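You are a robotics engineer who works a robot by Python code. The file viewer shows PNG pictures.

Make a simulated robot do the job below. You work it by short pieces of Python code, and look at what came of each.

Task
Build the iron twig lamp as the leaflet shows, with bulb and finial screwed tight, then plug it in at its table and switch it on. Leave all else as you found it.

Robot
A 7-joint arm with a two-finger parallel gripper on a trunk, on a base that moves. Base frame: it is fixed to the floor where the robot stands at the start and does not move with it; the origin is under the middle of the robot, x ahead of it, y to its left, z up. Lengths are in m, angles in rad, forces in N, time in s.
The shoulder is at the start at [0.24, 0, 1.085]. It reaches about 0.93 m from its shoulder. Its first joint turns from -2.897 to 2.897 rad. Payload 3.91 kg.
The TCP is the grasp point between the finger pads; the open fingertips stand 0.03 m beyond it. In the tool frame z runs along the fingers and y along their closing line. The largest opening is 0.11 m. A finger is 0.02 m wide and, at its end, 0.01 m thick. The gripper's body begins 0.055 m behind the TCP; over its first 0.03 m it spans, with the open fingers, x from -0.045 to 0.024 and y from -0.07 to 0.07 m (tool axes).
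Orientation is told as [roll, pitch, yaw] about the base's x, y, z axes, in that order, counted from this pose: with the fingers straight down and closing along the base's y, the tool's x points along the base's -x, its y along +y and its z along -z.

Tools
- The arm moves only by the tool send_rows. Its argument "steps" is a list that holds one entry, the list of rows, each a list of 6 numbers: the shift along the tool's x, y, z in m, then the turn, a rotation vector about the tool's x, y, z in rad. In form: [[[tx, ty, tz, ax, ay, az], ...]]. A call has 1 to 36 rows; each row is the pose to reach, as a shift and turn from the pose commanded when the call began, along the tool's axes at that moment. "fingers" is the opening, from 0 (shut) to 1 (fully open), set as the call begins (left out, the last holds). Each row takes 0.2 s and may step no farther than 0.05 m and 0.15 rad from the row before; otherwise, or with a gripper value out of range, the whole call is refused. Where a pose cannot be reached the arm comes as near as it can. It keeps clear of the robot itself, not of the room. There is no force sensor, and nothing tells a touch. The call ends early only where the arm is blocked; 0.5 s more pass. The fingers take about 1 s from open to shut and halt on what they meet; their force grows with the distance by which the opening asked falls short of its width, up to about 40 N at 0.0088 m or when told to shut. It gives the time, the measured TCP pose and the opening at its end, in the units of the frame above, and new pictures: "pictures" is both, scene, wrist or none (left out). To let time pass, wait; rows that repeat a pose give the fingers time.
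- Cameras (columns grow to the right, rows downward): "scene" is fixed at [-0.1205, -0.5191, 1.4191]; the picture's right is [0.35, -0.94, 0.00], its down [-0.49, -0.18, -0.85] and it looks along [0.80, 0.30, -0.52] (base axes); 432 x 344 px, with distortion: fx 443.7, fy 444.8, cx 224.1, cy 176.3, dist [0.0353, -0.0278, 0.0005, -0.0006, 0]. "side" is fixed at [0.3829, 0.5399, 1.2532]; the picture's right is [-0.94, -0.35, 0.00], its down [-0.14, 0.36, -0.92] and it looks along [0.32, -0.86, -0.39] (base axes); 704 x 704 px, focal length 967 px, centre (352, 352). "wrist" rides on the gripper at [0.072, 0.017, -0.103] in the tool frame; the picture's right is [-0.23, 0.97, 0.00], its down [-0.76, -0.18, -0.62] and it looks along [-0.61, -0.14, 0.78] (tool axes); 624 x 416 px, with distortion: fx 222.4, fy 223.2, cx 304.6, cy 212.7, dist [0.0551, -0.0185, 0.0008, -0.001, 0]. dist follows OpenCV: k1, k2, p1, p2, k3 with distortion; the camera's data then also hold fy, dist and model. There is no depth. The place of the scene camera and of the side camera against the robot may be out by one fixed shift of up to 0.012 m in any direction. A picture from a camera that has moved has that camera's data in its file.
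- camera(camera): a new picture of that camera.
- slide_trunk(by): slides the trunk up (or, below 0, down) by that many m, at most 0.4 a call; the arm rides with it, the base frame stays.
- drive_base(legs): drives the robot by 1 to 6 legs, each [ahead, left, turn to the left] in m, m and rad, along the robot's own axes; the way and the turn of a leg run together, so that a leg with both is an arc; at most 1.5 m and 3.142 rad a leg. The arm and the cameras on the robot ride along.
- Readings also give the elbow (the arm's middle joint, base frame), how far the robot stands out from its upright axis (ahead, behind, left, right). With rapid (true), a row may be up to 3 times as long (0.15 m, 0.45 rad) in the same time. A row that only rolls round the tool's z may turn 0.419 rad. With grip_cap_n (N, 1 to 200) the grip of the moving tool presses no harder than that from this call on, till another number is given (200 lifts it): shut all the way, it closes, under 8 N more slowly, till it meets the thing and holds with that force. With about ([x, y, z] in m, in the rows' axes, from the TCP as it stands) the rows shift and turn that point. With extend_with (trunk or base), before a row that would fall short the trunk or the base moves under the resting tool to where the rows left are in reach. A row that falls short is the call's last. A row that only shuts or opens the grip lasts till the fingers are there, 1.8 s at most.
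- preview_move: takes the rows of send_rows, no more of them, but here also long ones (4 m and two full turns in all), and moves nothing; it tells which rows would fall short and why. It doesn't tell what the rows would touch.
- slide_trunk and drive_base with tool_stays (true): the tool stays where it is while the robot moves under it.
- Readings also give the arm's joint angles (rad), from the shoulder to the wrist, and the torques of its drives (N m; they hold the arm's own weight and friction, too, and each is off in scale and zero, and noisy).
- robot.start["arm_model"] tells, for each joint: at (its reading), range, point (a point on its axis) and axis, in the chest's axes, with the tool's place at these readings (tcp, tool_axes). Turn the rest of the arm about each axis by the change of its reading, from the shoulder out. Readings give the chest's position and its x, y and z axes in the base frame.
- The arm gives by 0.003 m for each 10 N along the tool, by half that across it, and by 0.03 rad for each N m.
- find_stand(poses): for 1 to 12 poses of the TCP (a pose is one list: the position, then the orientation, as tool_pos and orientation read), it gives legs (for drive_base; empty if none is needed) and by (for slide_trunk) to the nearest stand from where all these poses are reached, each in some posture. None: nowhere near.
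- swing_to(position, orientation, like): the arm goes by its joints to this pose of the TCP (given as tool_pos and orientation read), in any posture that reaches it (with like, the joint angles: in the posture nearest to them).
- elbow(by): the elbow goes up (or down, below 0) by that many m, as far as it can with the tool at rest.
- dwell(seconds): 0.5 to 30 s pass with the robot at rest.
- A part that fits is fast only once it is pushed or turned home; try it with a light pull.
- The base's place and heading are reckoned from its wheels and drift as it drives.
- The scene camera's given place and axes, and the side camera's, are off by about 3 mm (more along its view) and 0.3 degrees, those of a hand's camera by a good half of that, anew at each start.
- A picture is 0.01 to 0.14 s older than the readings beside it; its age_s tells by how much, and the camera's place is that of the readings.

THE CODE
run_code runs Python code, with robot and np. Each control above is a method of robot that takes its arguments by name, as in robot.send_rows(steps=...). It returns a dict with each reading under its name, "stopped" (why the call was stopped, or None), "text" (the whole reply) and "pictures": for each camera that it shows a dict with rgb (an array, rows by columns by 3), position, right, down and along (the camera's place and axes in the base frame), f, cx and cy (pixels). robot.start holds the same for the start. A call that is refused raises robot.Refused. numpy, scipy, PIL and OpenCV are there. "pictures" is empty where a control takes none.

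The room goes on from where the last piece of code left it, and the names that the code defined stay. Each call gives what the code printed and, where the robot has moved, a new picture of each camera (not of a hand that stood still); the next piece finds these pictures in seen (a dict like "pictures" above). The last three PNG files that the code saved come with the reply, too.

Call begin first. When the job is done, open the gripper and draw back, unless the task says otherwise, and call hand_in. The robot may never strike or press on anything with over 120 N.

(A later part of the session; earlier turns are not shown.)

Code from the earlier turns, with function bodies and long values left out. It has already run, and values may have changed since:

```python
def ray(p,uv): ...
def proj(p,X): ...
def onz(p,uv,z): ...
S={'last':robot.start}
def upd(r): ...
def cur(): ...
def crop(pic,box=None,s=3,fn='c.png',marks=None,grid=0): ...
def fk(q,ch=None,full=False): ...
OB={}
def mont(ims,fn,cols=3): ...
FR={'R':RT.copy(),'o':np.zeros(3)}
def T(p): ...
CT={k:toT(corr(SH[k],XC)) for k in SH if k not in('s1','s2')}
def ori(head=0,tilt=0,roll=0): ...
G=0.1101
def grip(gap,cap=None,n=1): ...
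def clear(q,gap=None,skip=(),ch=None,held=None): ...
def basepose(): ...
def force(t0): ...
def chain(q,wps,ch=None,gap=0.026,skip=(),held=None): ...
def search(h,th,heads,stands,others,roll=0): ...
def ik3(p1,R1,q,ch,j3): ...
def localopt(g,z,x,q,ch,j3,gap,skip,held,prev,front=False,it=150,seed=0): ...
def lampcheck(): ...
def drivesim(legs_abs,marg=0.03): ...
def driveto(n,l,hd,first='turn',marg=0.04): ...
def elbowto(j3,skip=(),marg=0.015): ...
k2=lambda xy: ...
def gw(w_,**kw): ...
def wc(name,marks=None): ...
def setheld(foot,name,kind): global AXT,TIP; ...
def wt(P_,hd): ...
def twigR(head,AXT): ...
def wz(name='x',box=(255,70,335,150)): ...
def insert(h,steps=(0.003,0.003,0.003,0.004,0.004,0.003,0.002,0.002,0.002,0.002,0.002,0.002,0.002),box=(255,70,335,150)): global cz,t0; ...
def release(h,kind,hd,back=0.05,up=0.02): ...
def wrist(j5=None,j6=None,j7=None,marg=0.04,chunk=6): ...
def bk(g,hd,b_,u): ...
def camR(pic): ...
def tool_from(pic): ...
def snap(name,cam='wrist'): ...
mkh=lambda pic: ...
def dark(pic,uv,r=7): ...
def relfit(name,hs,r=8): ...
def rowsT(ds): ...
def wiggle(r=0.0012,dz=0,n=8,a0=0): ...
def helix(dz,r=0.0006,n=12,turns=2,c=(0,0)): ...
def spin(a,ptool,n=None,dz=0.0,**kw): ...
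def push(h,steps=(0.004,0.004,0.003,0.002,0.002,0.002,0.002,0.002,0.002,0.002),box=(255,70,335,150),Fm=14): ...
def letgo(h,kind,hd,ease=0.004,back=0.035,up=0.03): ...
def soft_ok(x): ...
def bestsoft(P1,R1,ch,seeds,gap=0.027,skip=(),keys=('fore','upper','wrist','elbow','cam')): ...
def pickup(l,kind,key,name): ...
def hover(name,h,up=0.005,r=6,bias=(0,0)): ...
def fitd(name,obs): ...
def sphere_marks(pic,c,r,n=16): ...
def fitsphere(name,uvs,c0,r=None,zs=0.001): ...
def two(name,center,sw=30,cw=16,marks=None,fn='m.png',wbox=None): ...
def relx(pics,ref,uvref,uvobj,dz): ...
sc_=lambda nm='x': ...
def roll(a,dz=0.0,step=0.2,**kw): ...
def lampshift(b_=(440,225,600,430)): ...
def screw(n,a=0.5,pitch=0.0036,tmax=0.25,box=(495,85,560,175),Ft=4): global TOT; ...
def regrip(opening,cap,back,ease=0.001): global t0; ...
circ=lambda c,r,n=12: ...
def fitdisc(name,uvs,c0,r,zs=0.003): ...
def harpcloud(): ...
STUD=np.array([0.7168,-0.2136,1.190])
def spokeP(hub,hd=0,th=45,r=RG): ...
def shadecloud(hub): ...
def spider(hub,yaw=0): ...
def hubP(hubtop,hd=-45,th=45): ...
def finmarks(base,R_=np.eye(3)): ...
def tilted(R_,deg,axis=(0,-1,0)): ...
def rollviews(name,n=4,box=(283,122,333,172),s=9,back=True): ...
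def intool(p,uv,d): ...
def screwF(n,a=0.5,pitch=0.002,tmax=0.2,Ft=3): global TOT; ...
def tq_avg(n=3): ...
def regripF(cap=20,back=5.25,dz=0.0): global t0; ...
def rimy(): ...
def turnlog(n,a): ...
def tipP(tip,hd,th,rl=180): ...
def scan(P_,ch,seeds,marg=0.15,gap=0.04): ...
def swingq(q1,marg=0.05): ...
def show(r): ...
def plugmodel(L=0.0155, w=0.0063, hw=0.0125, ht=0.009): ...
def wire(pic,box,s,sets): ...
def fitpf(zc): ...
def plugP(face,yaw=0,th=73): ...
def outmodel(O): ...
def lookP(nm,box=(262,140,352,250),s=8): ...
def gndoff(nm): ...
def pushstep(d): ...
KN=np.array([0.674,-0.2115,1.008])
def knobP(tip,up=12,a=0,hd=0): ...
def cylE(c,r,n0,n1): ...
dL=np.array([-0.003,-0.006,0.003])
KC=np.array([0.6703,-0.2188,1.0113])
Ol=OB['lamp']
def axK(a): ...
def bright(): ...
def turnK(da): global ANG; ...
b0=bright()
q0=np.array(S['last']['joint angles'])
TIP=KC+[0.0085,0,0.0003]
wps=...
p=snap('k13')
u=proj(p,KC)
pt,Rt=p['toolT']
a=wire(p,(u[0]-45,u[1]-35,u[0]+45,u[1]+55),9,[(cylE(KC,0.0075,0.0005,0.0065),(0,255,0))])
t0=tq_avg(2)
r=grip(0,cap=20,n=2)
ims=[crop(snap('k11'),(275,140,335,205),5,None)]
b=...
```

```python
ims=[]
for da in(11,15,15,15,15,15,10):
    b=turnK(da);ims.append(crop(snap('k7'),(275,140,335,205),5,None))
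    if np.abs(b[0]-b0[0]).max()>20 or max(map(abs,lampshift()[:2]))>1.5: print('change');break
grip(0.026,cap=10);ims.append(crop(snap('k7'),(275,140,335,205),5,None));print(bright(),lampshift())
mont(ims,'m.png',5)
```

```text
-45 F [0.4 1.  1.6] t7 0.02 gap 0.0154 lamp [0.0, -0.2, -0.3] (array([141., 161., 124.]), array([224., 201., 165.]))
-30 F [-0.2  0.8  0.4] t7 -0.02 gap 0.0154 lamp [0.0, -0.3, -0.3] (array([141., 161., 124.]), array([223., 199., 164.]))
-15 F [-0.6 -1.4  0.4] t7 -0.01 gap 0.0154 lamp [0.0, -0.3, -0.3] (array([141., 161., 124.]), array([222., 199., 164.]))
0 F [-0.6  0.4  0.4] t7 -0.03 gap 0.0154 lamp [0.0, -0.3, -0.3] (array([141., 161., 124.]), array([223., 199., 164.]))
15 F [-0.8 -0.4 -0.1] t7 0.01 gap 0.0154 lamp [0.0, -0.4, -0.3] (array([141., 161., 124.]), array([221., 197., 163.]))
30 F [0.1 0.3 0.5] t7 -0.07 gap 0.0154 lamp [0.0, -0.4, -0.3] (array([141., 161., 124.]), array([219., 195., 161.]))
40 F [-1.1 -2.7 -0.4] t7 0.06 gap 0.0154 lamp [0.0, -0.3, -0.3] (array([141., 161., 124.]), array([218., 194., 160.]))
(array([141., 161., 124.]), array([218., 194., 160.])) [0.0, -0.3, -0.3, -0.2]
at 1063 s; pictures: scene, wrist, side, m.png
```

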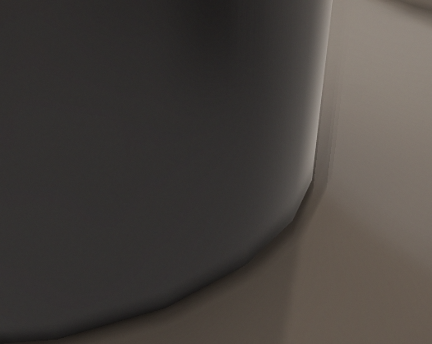

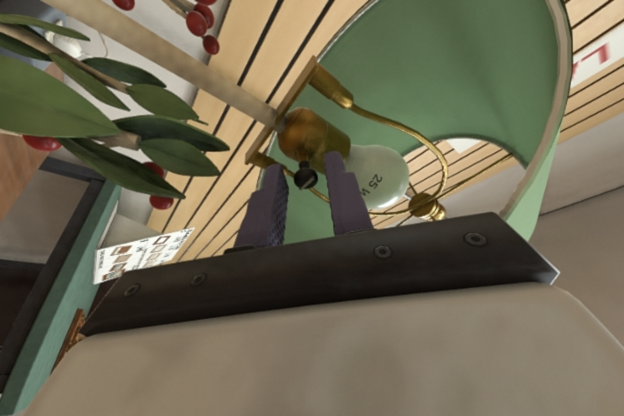

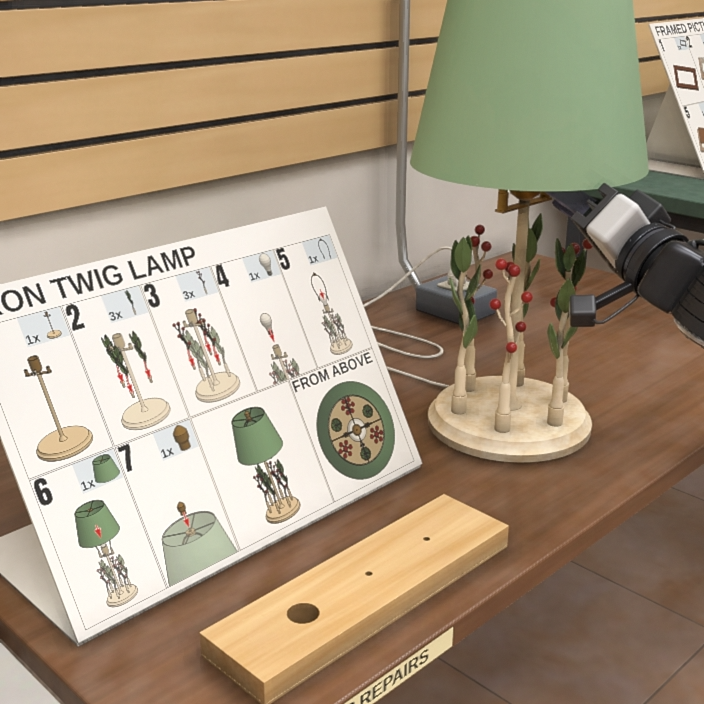

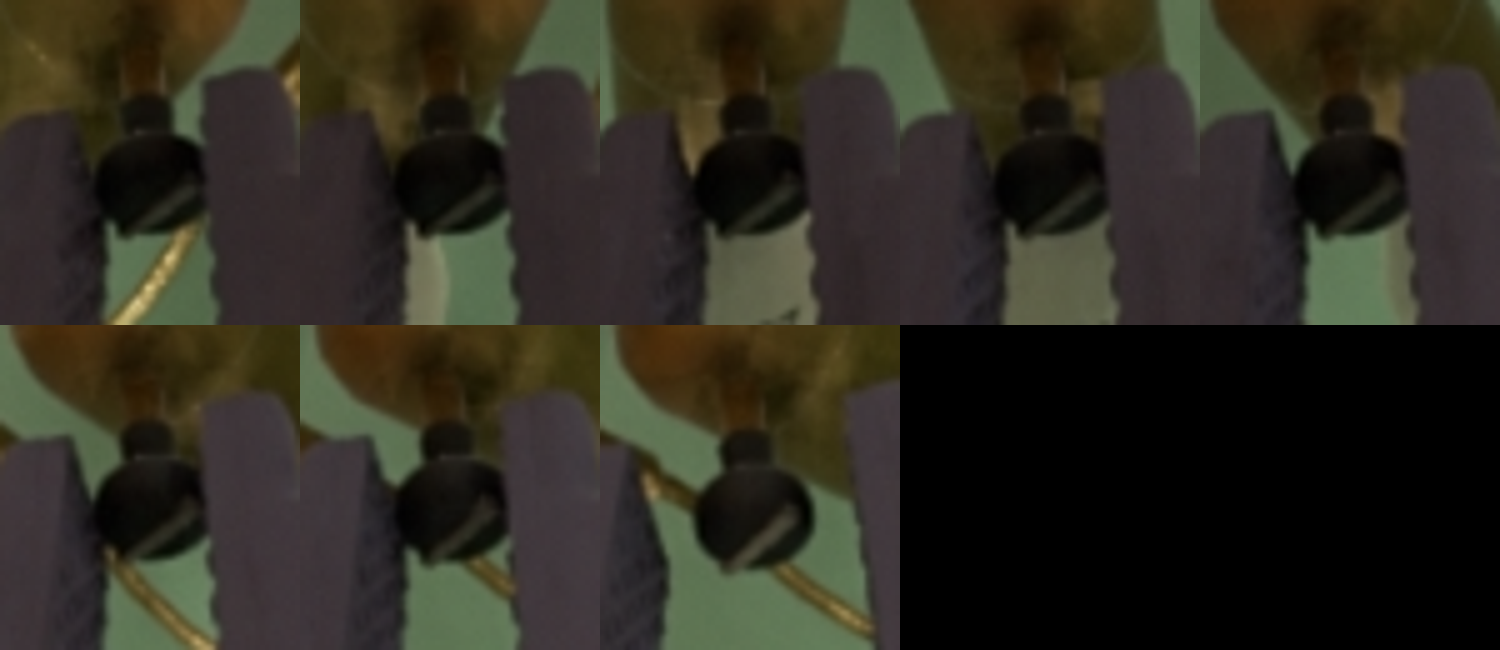

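```python
gw(knobP(TIP-axK(30)*0.025,20,30),marg=0.002,step=0.008);gw(knobP(TIP-axK(0)*0.06,20,0),marg=0.008)
gw(knobP(KN+[-0.11,-0.03,-0.035],12,0,5),marg=0.02)
P5=np.array([0.825,-0.02,0.905]);P6=np.array([0.757,0.32,0.785]);out=[]
for k,p in CT.items():
    if p['rgb'].shape[1]!=624: continue
    for nm,X in(('5',P5),('6',P6)):
        try:
            o,d=ray(p,(304,212));u=proj(p,X)
            if (X-o)@d>0 and 0<u[0]<624 and 0<u[1]<235: out.append((round(float(np.linalg.norm(X-o)),2),nm,k,np.round(u)))
        except Exception as e: pass
out.sort(key=lambda x:x[0]);print(out[:14])
```

```text
[ 0.628 -0.211  0.995] [-1.086, 0.234, -0.141, 1.749, -1.749, -1.304, 1.773] {'finger': (0.018, 'shadeL'), 'body': (0.032, 'shadeL')}
[ 0.594 -0.219  0.982] [-1.079, 0.075, -0.175, 1.874, -1.791, -1.152, 1.3] {'finger': (0.033, 'L3')}
[ 0.535 -0.244  0.967] [-1.133, -0.075, -0.241, 2.08, -1.655, -1.213, 1.171] {}
[(0.2, '5', 'i1', array([ 41., 155.])), (0.26, '5', 'l1', array([610., 168.])), (0.27, '5', 'b3a', array([578., 229.])), (0.29, '5', 'v1', array([336., 187.])), (0.33, '5', 'v2', array([306., 225.])), (0.33, '5', 'h2', array([559., 215.])), (0.35, '6', 'h2', array([348.,  65.])), (0.35, '5', 'k5', array([533.,  15.])), (0.35, '5', 'k6', array([532.,  17.])), (0.36, '5', 'a0', array([191., 202.])), (0.36, '5', 'lost', array([431., 223.])), (0.36, '5', 'h1', array([523., 188.])), (0.36, '5', 'r4', array([211., 233.])), (0.36, '5', 'r5', array([214., 227.]))]
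at 1067 s; pictures: scene, wrist, side
```

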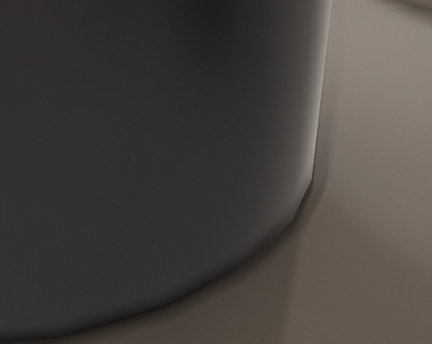

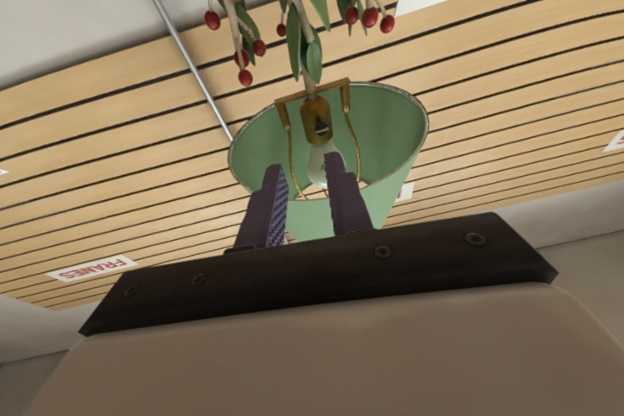

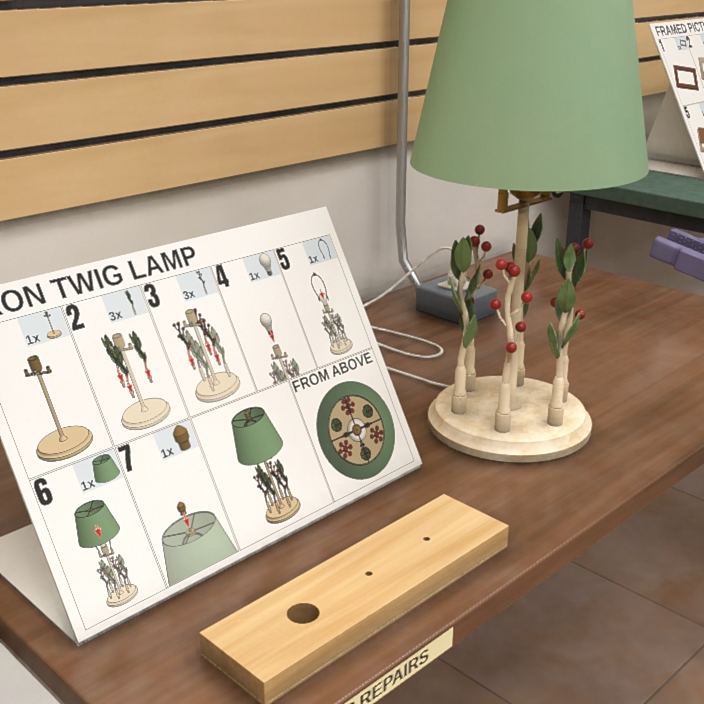

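```python
ims=[crop(CT[k],(505,105,565,160),8,None,None,5) for k in('h1s','hp1s','hp2s','sh2s')]
for k in('k1','k3','k12','k0'):
    u=proj(CT[k],np.array([0.695,-0.215,1.075]));ims.append(crop(CT[k],(u[0]-30,u[1]-27,u[0]+30,u[1]+28),8,None,None,5))
mont(ims,'m.png',4)
```

```text
at 1067 s; pictures: m.png
```

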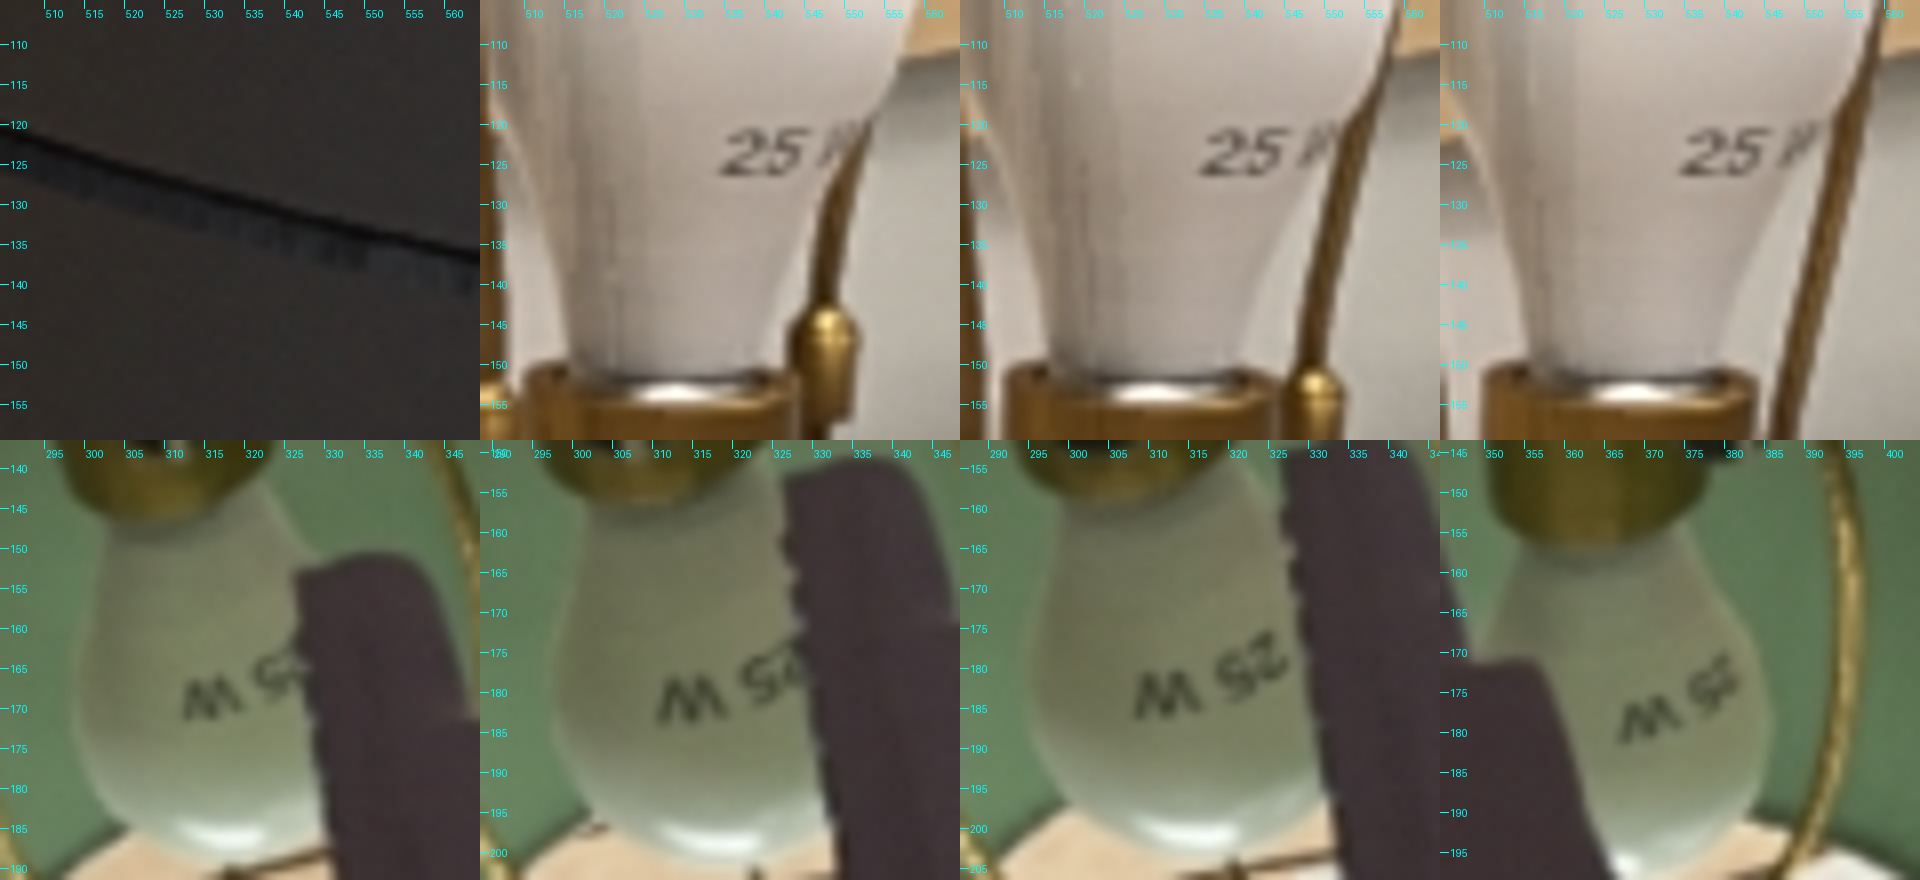

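```python
def azim(pic,uv,c,r):
    o,d=ray(pic,uv);a=d[0]**2+d[1]**2;b=2*((o[0]-c[0])*d[0]+(o[1]-c[1])*d[1]);cc=(o[0]-c[0])**2+(o[1]-c[1])**2-r*r
    t=(-b-np.sqrt(b*b-4*a*cc))/(2*a);X=o+t*d;return round(float(np.degrees(np.arctan2(X[1]-c[1],-(X[0]-c[0])))),1),round(float(X[2]),4)
# the bulb's axis as each camera sees it
s=CT['sh2s'];cs=onz(s,(527.2,152.0),1.043);print(cs)
for r_ in(0.021,0.023):
    print(r_,'side 2,5',azim(s,(537.8,123.7),(0.7171,-0.2109),r_),azim(s,(543,123.3),(0.7171,-0.2109),r_),proj(s,np.array([0.7171,-0.2109,1.043])))
    print('   k12',azim(CT['k12'],(324.8,178),(0.714,-0.2196),r_),azim(CT['k12'],(320.5,180),(0.714,-0.2196),r_),'k0',azim(CT['k0'],(379.8,173),(0.714,-0.2196),r_),azim(CT['k0'],(377,175.3),(0.714,-0.2196),r_))
```

```text
[ 0.7176 -0.2131  1.043 ]
0.021 side 2,5 (27.4, 1.0763) (9.3, 1.0762) [526.3353 152.3326]
   k12 (41.1, 1.0782) (23.2, 1.0769) k0 (46.2, 1.0863) (22.9, 1.084)
0.023 side 2,5 (30.0, 1.0766) (14.3, 1.0766) [526.3353 152.3326]
   k12 (37.2, 1.0759) (21.5, 1.0749) k0 (32.6, 1.0818) (17.0, 1.0815)
at 1067 s; pictures: none, as the robot has not moved
```

```python
for w_ in(([0.56,-0.35,0.95],ori(10,98,0)),([0.70,-0.48,1.0],ori(0,95,0)),([0.78,-0.66,1.18],ori(0,90,0)),([0.80,-0.70,1.33],ori(0,80,0))): gw(w_,marg=0.03)
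show(upd(robot.elbow(by=0.25)))
q0=np.array(S['last']['joint angles'])
wps=[([0.62,-0.45,1.42],ori(60,70,0)),([0.50,-0.40,1.45],ori(110,70,0)),([0.70,-0.62,1.42],ori(20,70,0)),([0.62,-0.90,1.42],ori(-60,70,0)),([0.45,-1.0,1.45],ori(-115,70,0))]
Q=chain(q0,wps,gap=0.026)
```

```text
[ 0.559 -0.349  0.952] [-1.086, -0.403, -0.07, 2.353, -1.494, -0.944, 1.208] {}
[ 0.702 -0.48   0.998] [-0.864, -0.264, 0.311, 2.412, -0.88, -0.75, 0.763] {}
[ 0.778 -0.659  1.181] [-0.506, 0.504, 0.721, 2.44, 0.162, -1.312, -0.372] {}
[ 0.8   -0.702  1.331] [-0.236, 1.129, 0.492, 2.161, -0.08, -1.831, -0.456] {}
None [-0.913, 1.888, 1.138, 2.164, -0.717, -1.407, -1.379] [ 0.8   -0.701  1.33 ] [ 0.5   -0.363  1.293]
FAIL [ 0.62 -0.45  1.42] [-1.55  2.14  0.77  2.16 -1.22 -1.99 -1.52] elb [ 0.3  -0.32  1.38] {}
FAIL [ 0.5  -0.4   1.45] [-2.3   2.14  0.55  2.3  -1.41 -1.99 -1.67] elb [ 0.09 -0.38  1.39] {}
FAIL [ 0.7  -0.62  1.42] [-1.12  2.14  0.81  2.1  -1.21 -1.75 -1.39] elb [ 0.42 -0.36  1.38] {}
ok   [ 0.62 -0.9   1.42] [-0.6   1.85  0.74  2.05 -1.52 -1.12 -0.7 ] elb [ 0.56 -0.43  1.29] {}
ok   [ 0.45 -1.    1.45] [-0.09  1.73  0.66  1.83 -2.04 -1.15 -0.04] elb [ 0.62 -0.6   1.25] {}
at 1077 s; pictures: scene, wrist, side
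```

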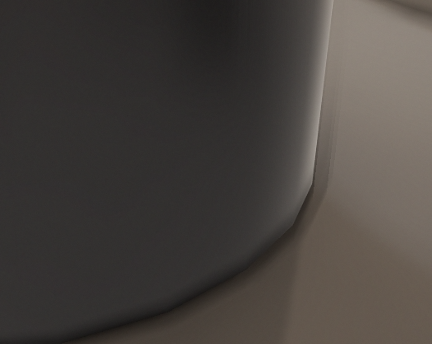

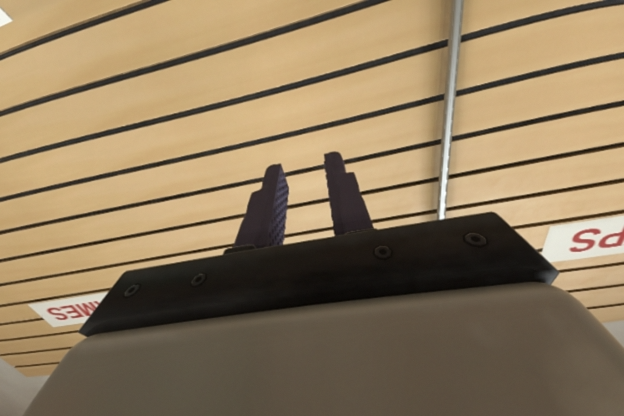

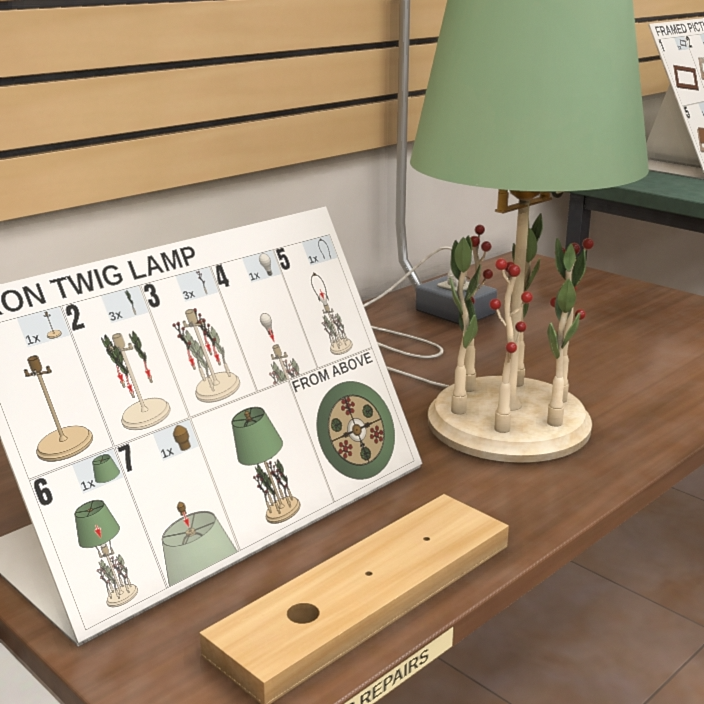

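```python
gw(([0.74,-0.70,1.46],ori(-8,80,0)),marg=0.05)
q0=np.array(S['last']['joint angles']);wps=[]
for dj in(-0.7,-1.5,-0.7,0,0.7,1.4,1.9):
    q=q0.copy();q[0]+=dj*(-1 if False else 1);p,R=fk(q);wps.append((T(p),R));print(dj,np.round(T(p),2),np.round((FR['R'].T@R)[:,2],2))
Q=chain(q0,wps,gap=0.026)
```

```text
[ 0.737 -0.702  1.46 ] [-0.92, 1.937, 0.77, 2.049, -1.03, -1.445, -1.082] {}
-0.7 [ 0.69 -0.37  1.46] [ 0.83  0.52 -0.18]
-1.5 [ 0.39 -0.14  1.46] [ 0.21  0.96 -0.18]
-0.7 [ 0.69 -0.37  1.46] [ 0.83  0.52 -0.18]
0 [ 0.74 -0.7   1.46] [ 0.97 -0.14 -0.18]
0.7 [ 0.56 -0.98  1.46] [ 0.66 -0.73 -0.18]
1.4 [ 0.25 -1.09  1.46] [ 0.03 -0.98 -0.18]
1.9 [ 0.02 -1.02  1.46] [-0.44 -0.88 -0.18]
ok   [ 0.689 -0.372  1.46 ] [-1.45  1.79  0.68  2.05 -0.9  -1.63 -0.96] elb [ 0.33 -0.26  1.27] {}
ok   [ 0.393 -0.138  1.46 ] [-2.05  1.65  0.57  2.05 -0.73 -1.8  -0.79] elb [ 0.12 -0.28  1.22] {}
ok   [ 0.689 -0.372  1.46 ] [-1.45  1.79  0.68  2.05 -0.9  -1.63 -0.96] elb [ 0.33 -0.26  1.27] {}
ok   [ 0.738 -0.7    1.46 ] [-0.92  1.94  0.77  2.05 -1.03 -1.44 -1.08] elb [ 0.48 -0.36  1.32] {}
ok   [ 0.565 -0.983  1.46 ] [-0.4   2.1   0.83  2.05 -1.15 -1.24 -1.19] elb [ 0.55 -0.52  1.37] {}
ok   [ 0.25  -1.088  1.46 ] [ 0.26  2.14  0.84  2.05 -1.17 -1.19 -1.22] elb [ 0.54 -0.71  1.38] {}
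ok   [ 0.02  -1.022  1.46 ] [ 0.76  2.14  0.84  2.05 -1.17 -1.19 -1.22] elb [ 0.45 -0.82  1.38] {}
at 1079 s; pictures: scene, wrist, side
```

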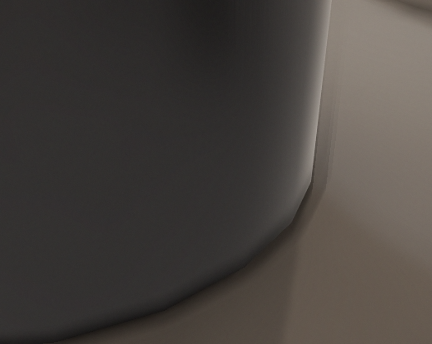

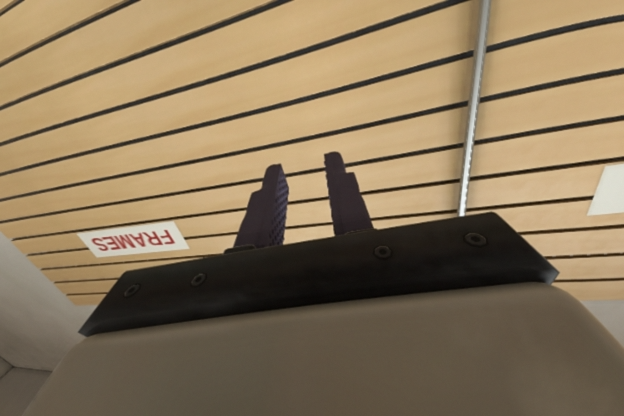

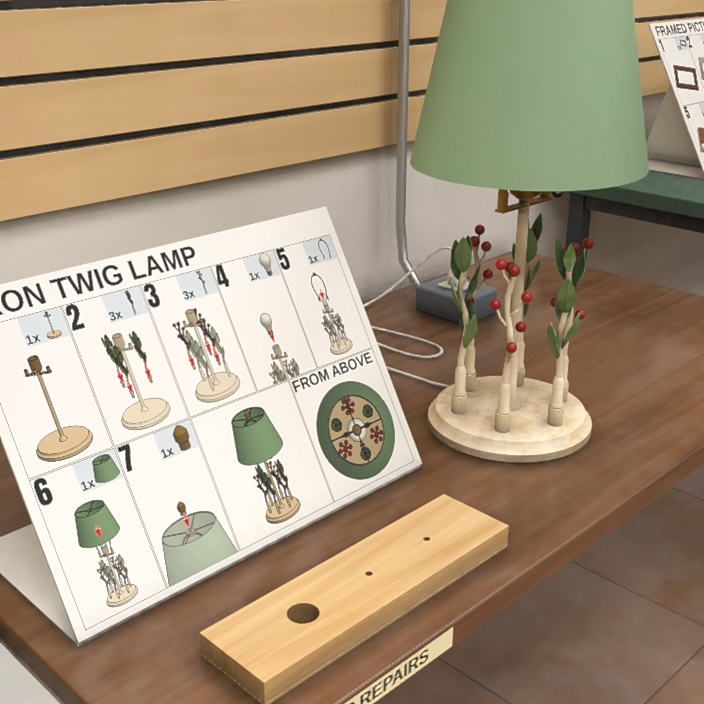

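```python
gw(([0.74,-0.70,1.50],ori(-8,100,0)),marg=0.05);show(roll(np.pi,step=0.3))
ims=[]
for nm,w_ in(('R1',([0.60,-0.93,1.50],ori(-60,100,180))),('R0',([0.74,-0.68,1.50],ori(-5,100,180))),('L1',([0.64,-0.34,1.50],ori(50,100,180))),('L2',([0.39,-0.16,1.50],ori(100,100,180)))):
    gw(w_,marg=0.05);p=snap('room'+nm)
    if nm!='R0': ims.append(crop(p,(0,0,624,260),2.5,None))
mont(ims,'m.png',1)
```

```text
[ 0.741 -0.698  1.5  ] [-0.934, 1.876, 0.81, 2.129, -0.641, -1.299, -1.192] {}
None [-0.993, 1.939, 0.838, 2.128, -0.668, -1.246, 1.876] [ 0.742 -0.698  1.499] [ 0.471 -0.342  1.319]
[ 0.603 -0.931  1.499] [-0.625, 1.897, 0.81, 2.138, -0.897, -0.759, 1.955] {}
[ 0.739 -0.681  1.499] [-1.009, 1.925, 0.813, 2.135, -0.67, -1.295, 1.904] {}
[ 0.636 -0.34   1.501] [-1.587, 1.848, 0.756, 2.164, -0.51, -1.663, 2.037] {}
[ 0.391 -0.16   1.5  ] [-2.019, 1.756, 0.759, 2.105, -0.201, -1.922, 2.251] {}
at 1093 s; pictures: scene, wrist, side, m.png
```

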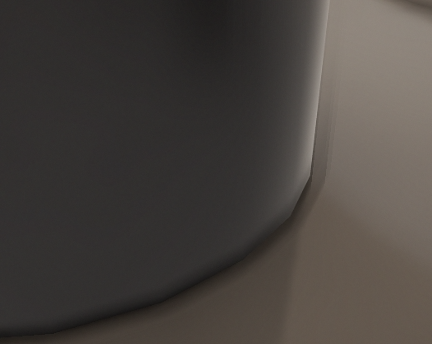

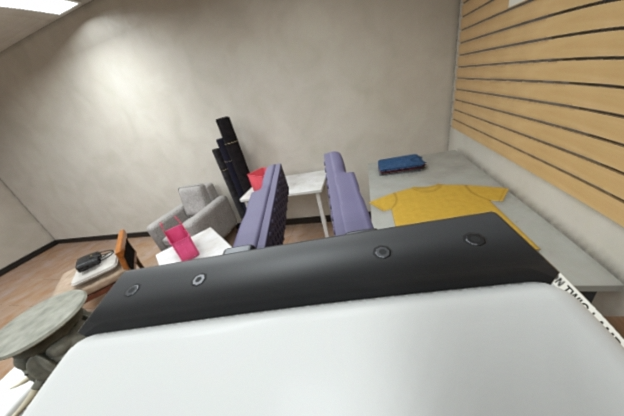

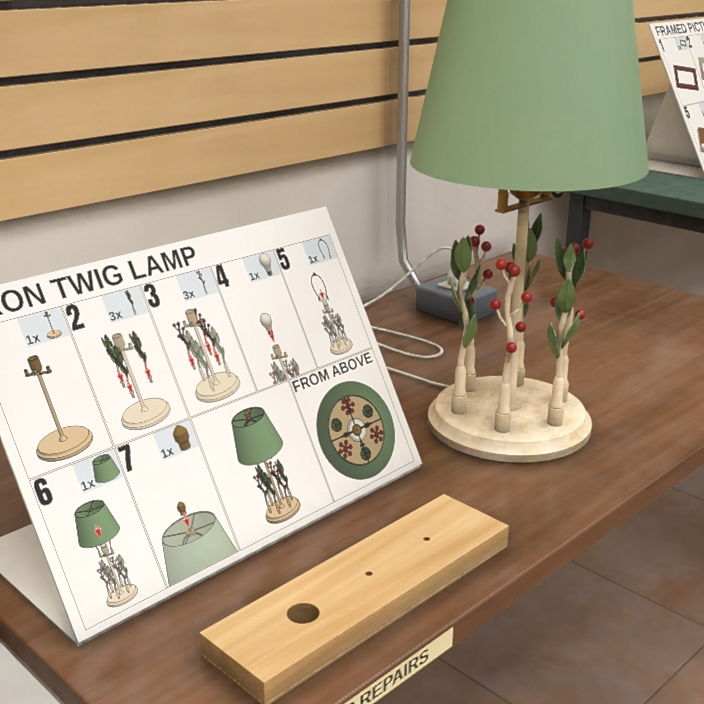

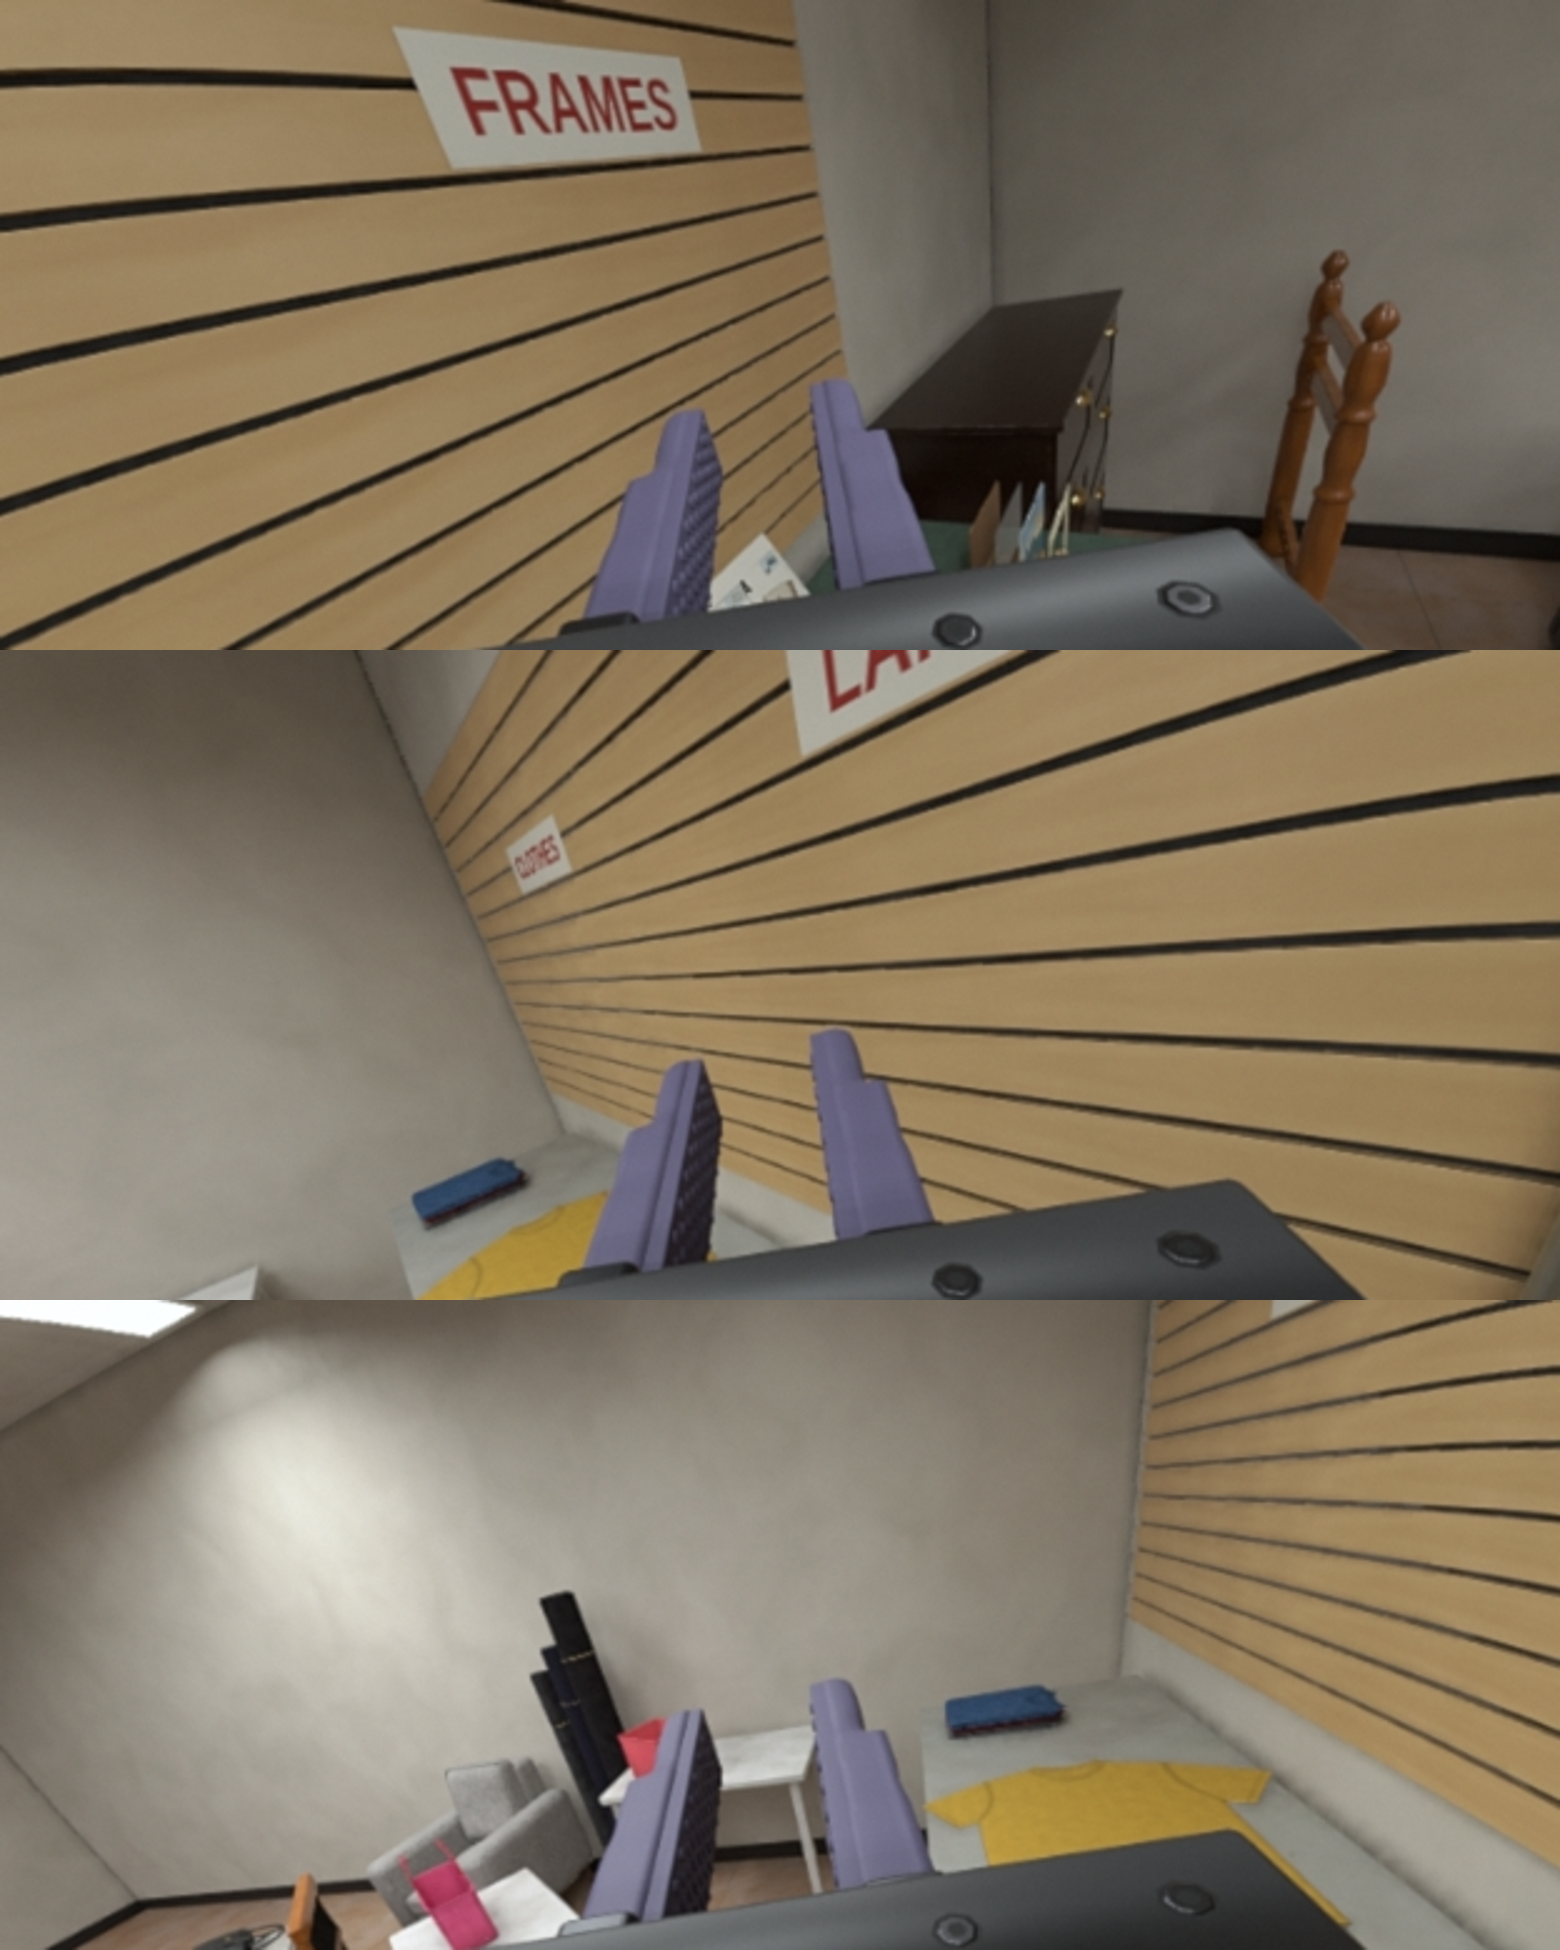

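```python
gw(([0.64,-0.34,1.48],ori(50,90,180)),marg=0.05);gw(([0.70,-0.68,1.42],ori(-5,70,180)),marg=0.05)
driveto(0.02,-0.12,0.0);driveto(-0.02,-0.03,basepose()[2])
print(S['last']['joint angles'],T(cur()[0]),S['last']['trunk travel left (down, up)'])
q0=np.array(S['last']['joint angles'])
wps=[([0.68,-0.17,1.34],ori(-10,30,180)),([0.7168,-0.2136,1.29],ori(0,5,170))]
Q=chain(q0,wps,gap=0.036)
```

```text
[ 0.639 -0.341  1.481] [-1.482, 1.81, 0.695, 2.121, -0.611, -1.822, 2.124] {}
[ 0.7   -0.681  1.414] [-0.932, 1.881, 0.702, 2.149, -1.164, -1.653, 2.035] {}
drive clearance {}
drive None [ 0.016 -0.12  -0.002]
drive clearance {}
drive None [-0.019 -0.032 -0.003]
[-0.934, 1.88, 0.7, 2.15, -1.164, -1.653, 2.035] [ 0.6575 -0.103   1.4171] [-0.683, 0.0]
ok   [ 0.68 -0.17  1.34] [-0.64  1.95  0.9   1.75 -1.63 -1.86  2.12] elb [0.5  0.14 1.32] {}
ok   [ 0.717 -0.214  1.29 ] [-0.39  1.98  1.17  1.35 -1.84 -1.99  1.87] elb [0.53 0.06 1.32] {'finger': (0.03, 'finialL')}
at 1106 s; pictures: scene, wrist, side
```

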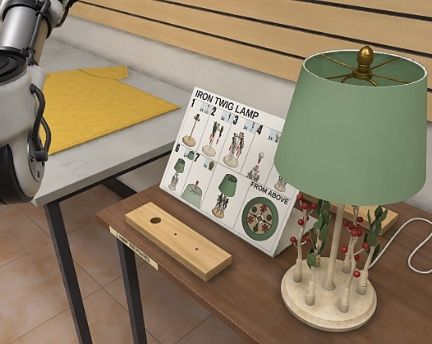

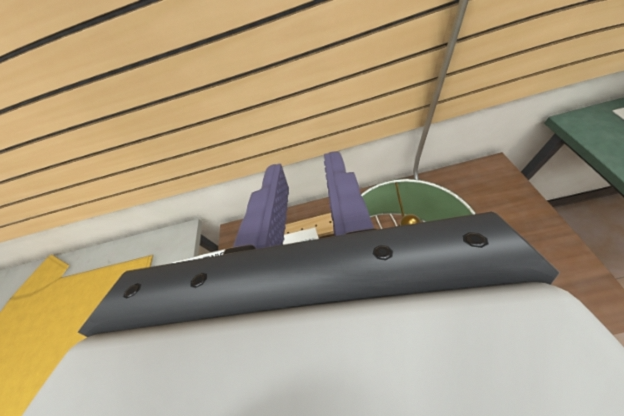

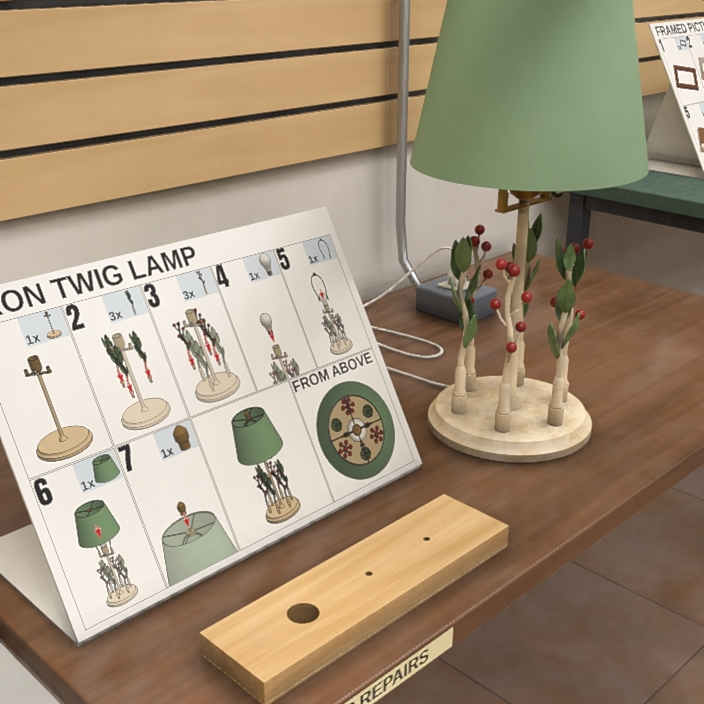

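```python
for k in('lamp','L3','T0','T1','T2','T4','T5','bulbL','harpL','finialL'): OB[k]=OB[k]-dL
OB['lamp']=Ol-dL;OB['shadeL']=OB['shadeL']-dL
gw(wps[0],marg=0.03,fingers=0.036/G);p1=snap('u_0')
gw(([0.7168,-0.2136,1.295],ori(0,8,170)),marg=0.02);p2=snap('u_1')
ims=[]
for p in(p1,p2):
    u=proj(p,STUD+[0,0,0.025]);ims.append(crop(p,(u[0]-40,u[1]-40,u[0]+40,u[1]+40),10,None,proj(p,np.vstack([finmarks(STUD+[0,0,0.0035]),circ(STUD+[0,0,0.0035],0.015,12)])),5))
mont(ims,'m.png',2)
```

```text
[ 0.679 -0.17   1.339] [-0.642, 1.943, 0.901, 1.763, -1.62, -1.868, 2.115] {}
[ 0.717 -0.214  1.297] [-0.387, 1.96, 1.117, 1.377, -1.766, -2.0, 1.861] {}
at 1109 s; pictures: scene, wrist, side, m.png
```

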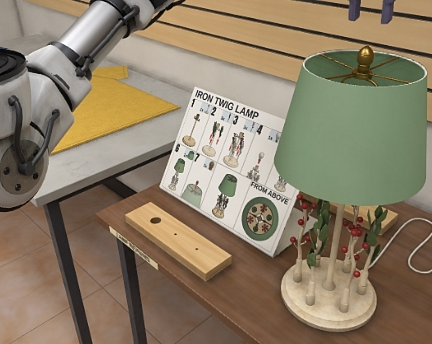

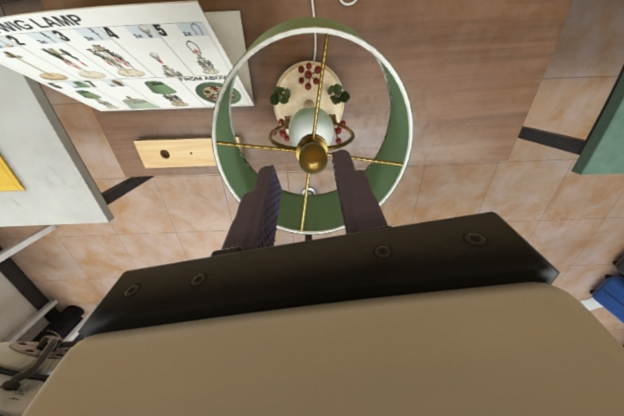

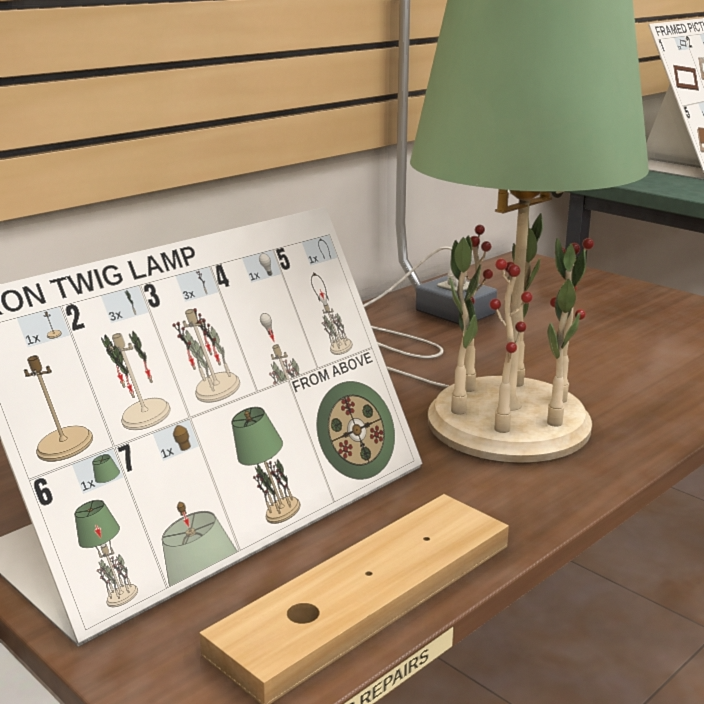

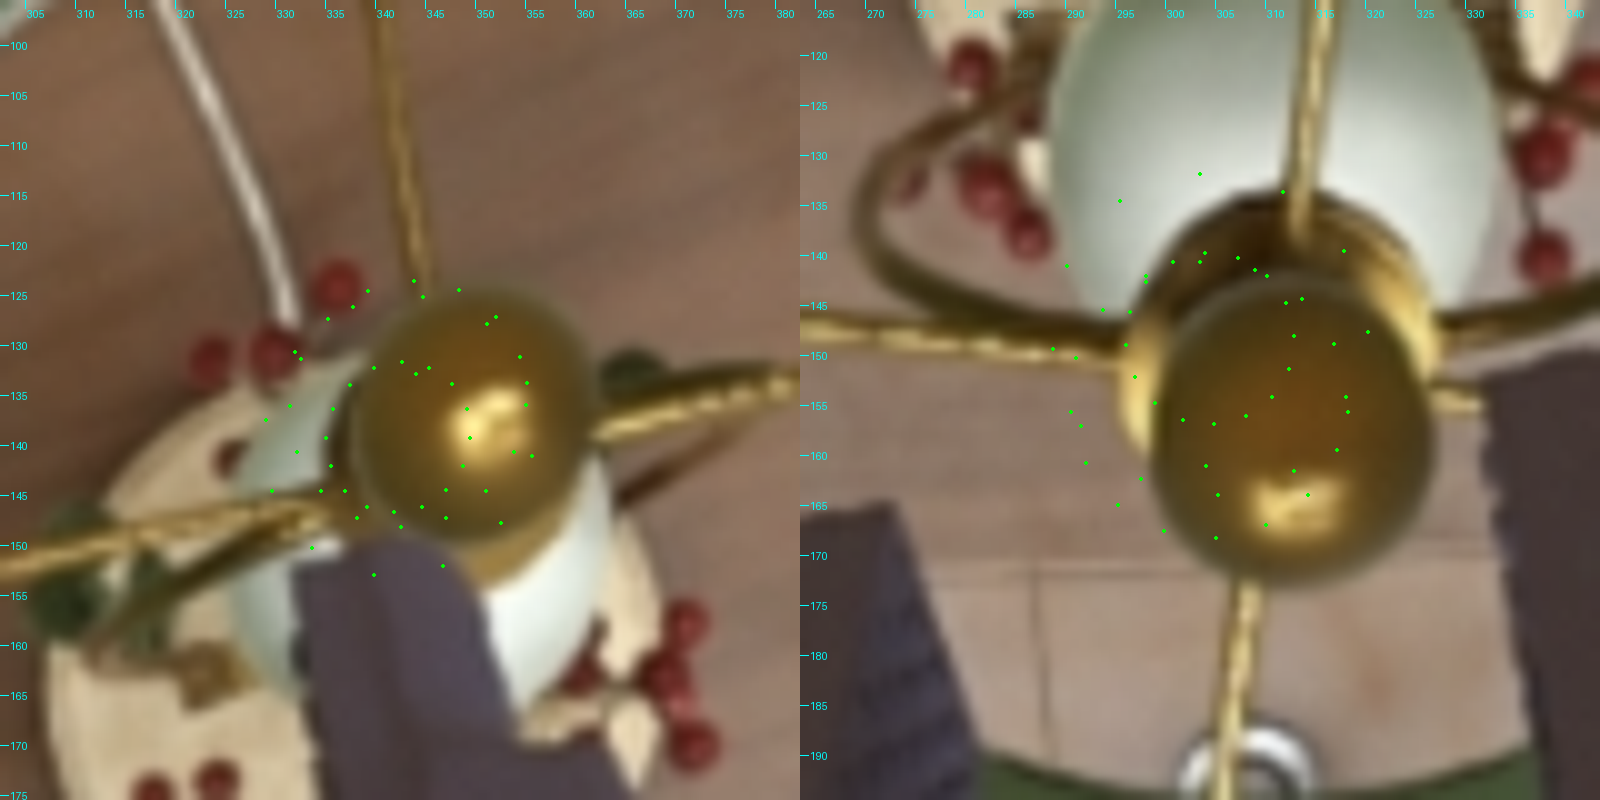

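```python
from PIL import Image
a=snap('now_side','side');b=snap('now_scene','scene');c=snap('now_w')
Image.fromarray(a['rgb']).resize((1408,1408),Image.LANCZOS).save('a.png')
Image.fromarray(b['rgb']).resize((1296,1032),Image.LANCZOS).save('b.png')
Image.fromarray(c['rgb']).resize((1248,832),Image.LANCZOS).save('c.png')
import os;print([f for f in os.listdir('.') if f.endswith('.png')][:80])
print(sorted(CT.keys()))
```

```text
['a.png', 'c2.png', 'c.png', 's.png', 'l.png', 'c1.png', 'c3.png', 'o.png', 'm.png', 'b.png']
['a0', 'a1', 'arm1', 'arm1s', 'b1', 'b1a', 'b1b', 'b1c', 'b1d', 'b1du', 'b2', 'b3a', 'b3b', 'b3c', 'b3cu', 'b3d', 'b4a', 'b4b', 'b4c', 'b4cu', 'b4d', 'bs1', 'bs1c', 'bs1s', 'bs2', 'bs2c', 'bs2s', 'bu1', 'bu2', 'bu3', 'bu4', 'bu5', 'f1', 'f10', 'f2', 'f20', 'f3', 'f35', 'f4', 'f5', 'f6', 'f7', 'fc0', 'fg0', 'fg1', 'fg2', 'fr0', 'fr1', 'fr2', 'fr3', 'fs0', 'ft', 'fv0', 'fw0', 'fw1', 'fw2', 'fw3', 'fwb', 'fx', 'fx1', 'fx2', 'fx3', 'g1', 'g2', 'g26', 'g32', 'g38', 'g45', 'h1', 'h1c', 'h1s', 'h2', 'h3', 'h4', 'h5', 'hb0', 'hb1', 'hb10', 'hb11', 'hb12', 'hb13', 'hb2', 'hb3', 'hb4', 'hb5', 'hb6', 'hb7', 'hb8', 'hb9', 'hp1', 'hp1c', 'hp1s', 'hp2', 'hp2c', 'hp2s', 'i0', 'i0c', 'i0s', 'i1', 'i2', 'i3', 'i3c', 'i3s', 'i4', 'i4c', 'i4s', 'i5', 'i5c', 'i5s', 'i6', 'i6c', 'i6s', 'i7', 'i7c', 'i7s', 'in0', 'in1', 'in2', 'in3', 'in4', 'in5', 'j0', 'j1', 'j1c', 'j1s', 'j2', 'j2c', 'j2s', 'j3', 'j3c', 'j3s', 'j4', 'j4c', 'j4s', 'k0', 'k1', 'k10', 'k11', 'k12', 'k13', 'k2', 'k3', 'k3c', 'k3s', 'k4', 'k4c', 'k4s', 'k5', 'k6', 'k7', 'k8', 'k9', 'l1', 'l2', 'l3', 'l3c', 'l3s', 'l4', 'l4c', 'l4s', 'lampref', 'lost', 'lost2', 'lost3', 'now_scene', 'now_side', 'now_w', 'o0', 'o1', 'o2', 'o3', 'o4', 'p5a', 'p5b', 'p5c', 'p5cu', 'pg0', 'pg1', 'pg2', 'pg3', 'pg4', 'pg5', 'pg6', 'pg7',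 'pl0', 'pl1', 'pl2', 'pl3', 'r0', 'r1', 'r2', 'r3', 'r4', 'r5', 'r5c', 'r5s', 'roomL1', 'roomL2', 'roomR0', 'roomR1', 's1', 's1c', 's2', 's2c', 's3', 'sc0', 'sd0', 'sd1', 'sh1', 'sh2', 'sh2s', 'sh3', 'sh4', 'sh5', 'sh6', 'sh7', 'sh8', 'sh9', 'so1', 'st0', 'st1', 'sv0', 'sv1', 'sv2', 'sw0', 'sw1', 't1', 't2', 't3', 't4', 'u1', 'u2', 'u_0', 'u_1', 'v0', 'v1', 'v2', 'v3', 'v4', 'v5', 'v6', 'v7', 'v8', 'w0', 'x']
at 1109 s; pictures: a.png, b.png, c.png
```

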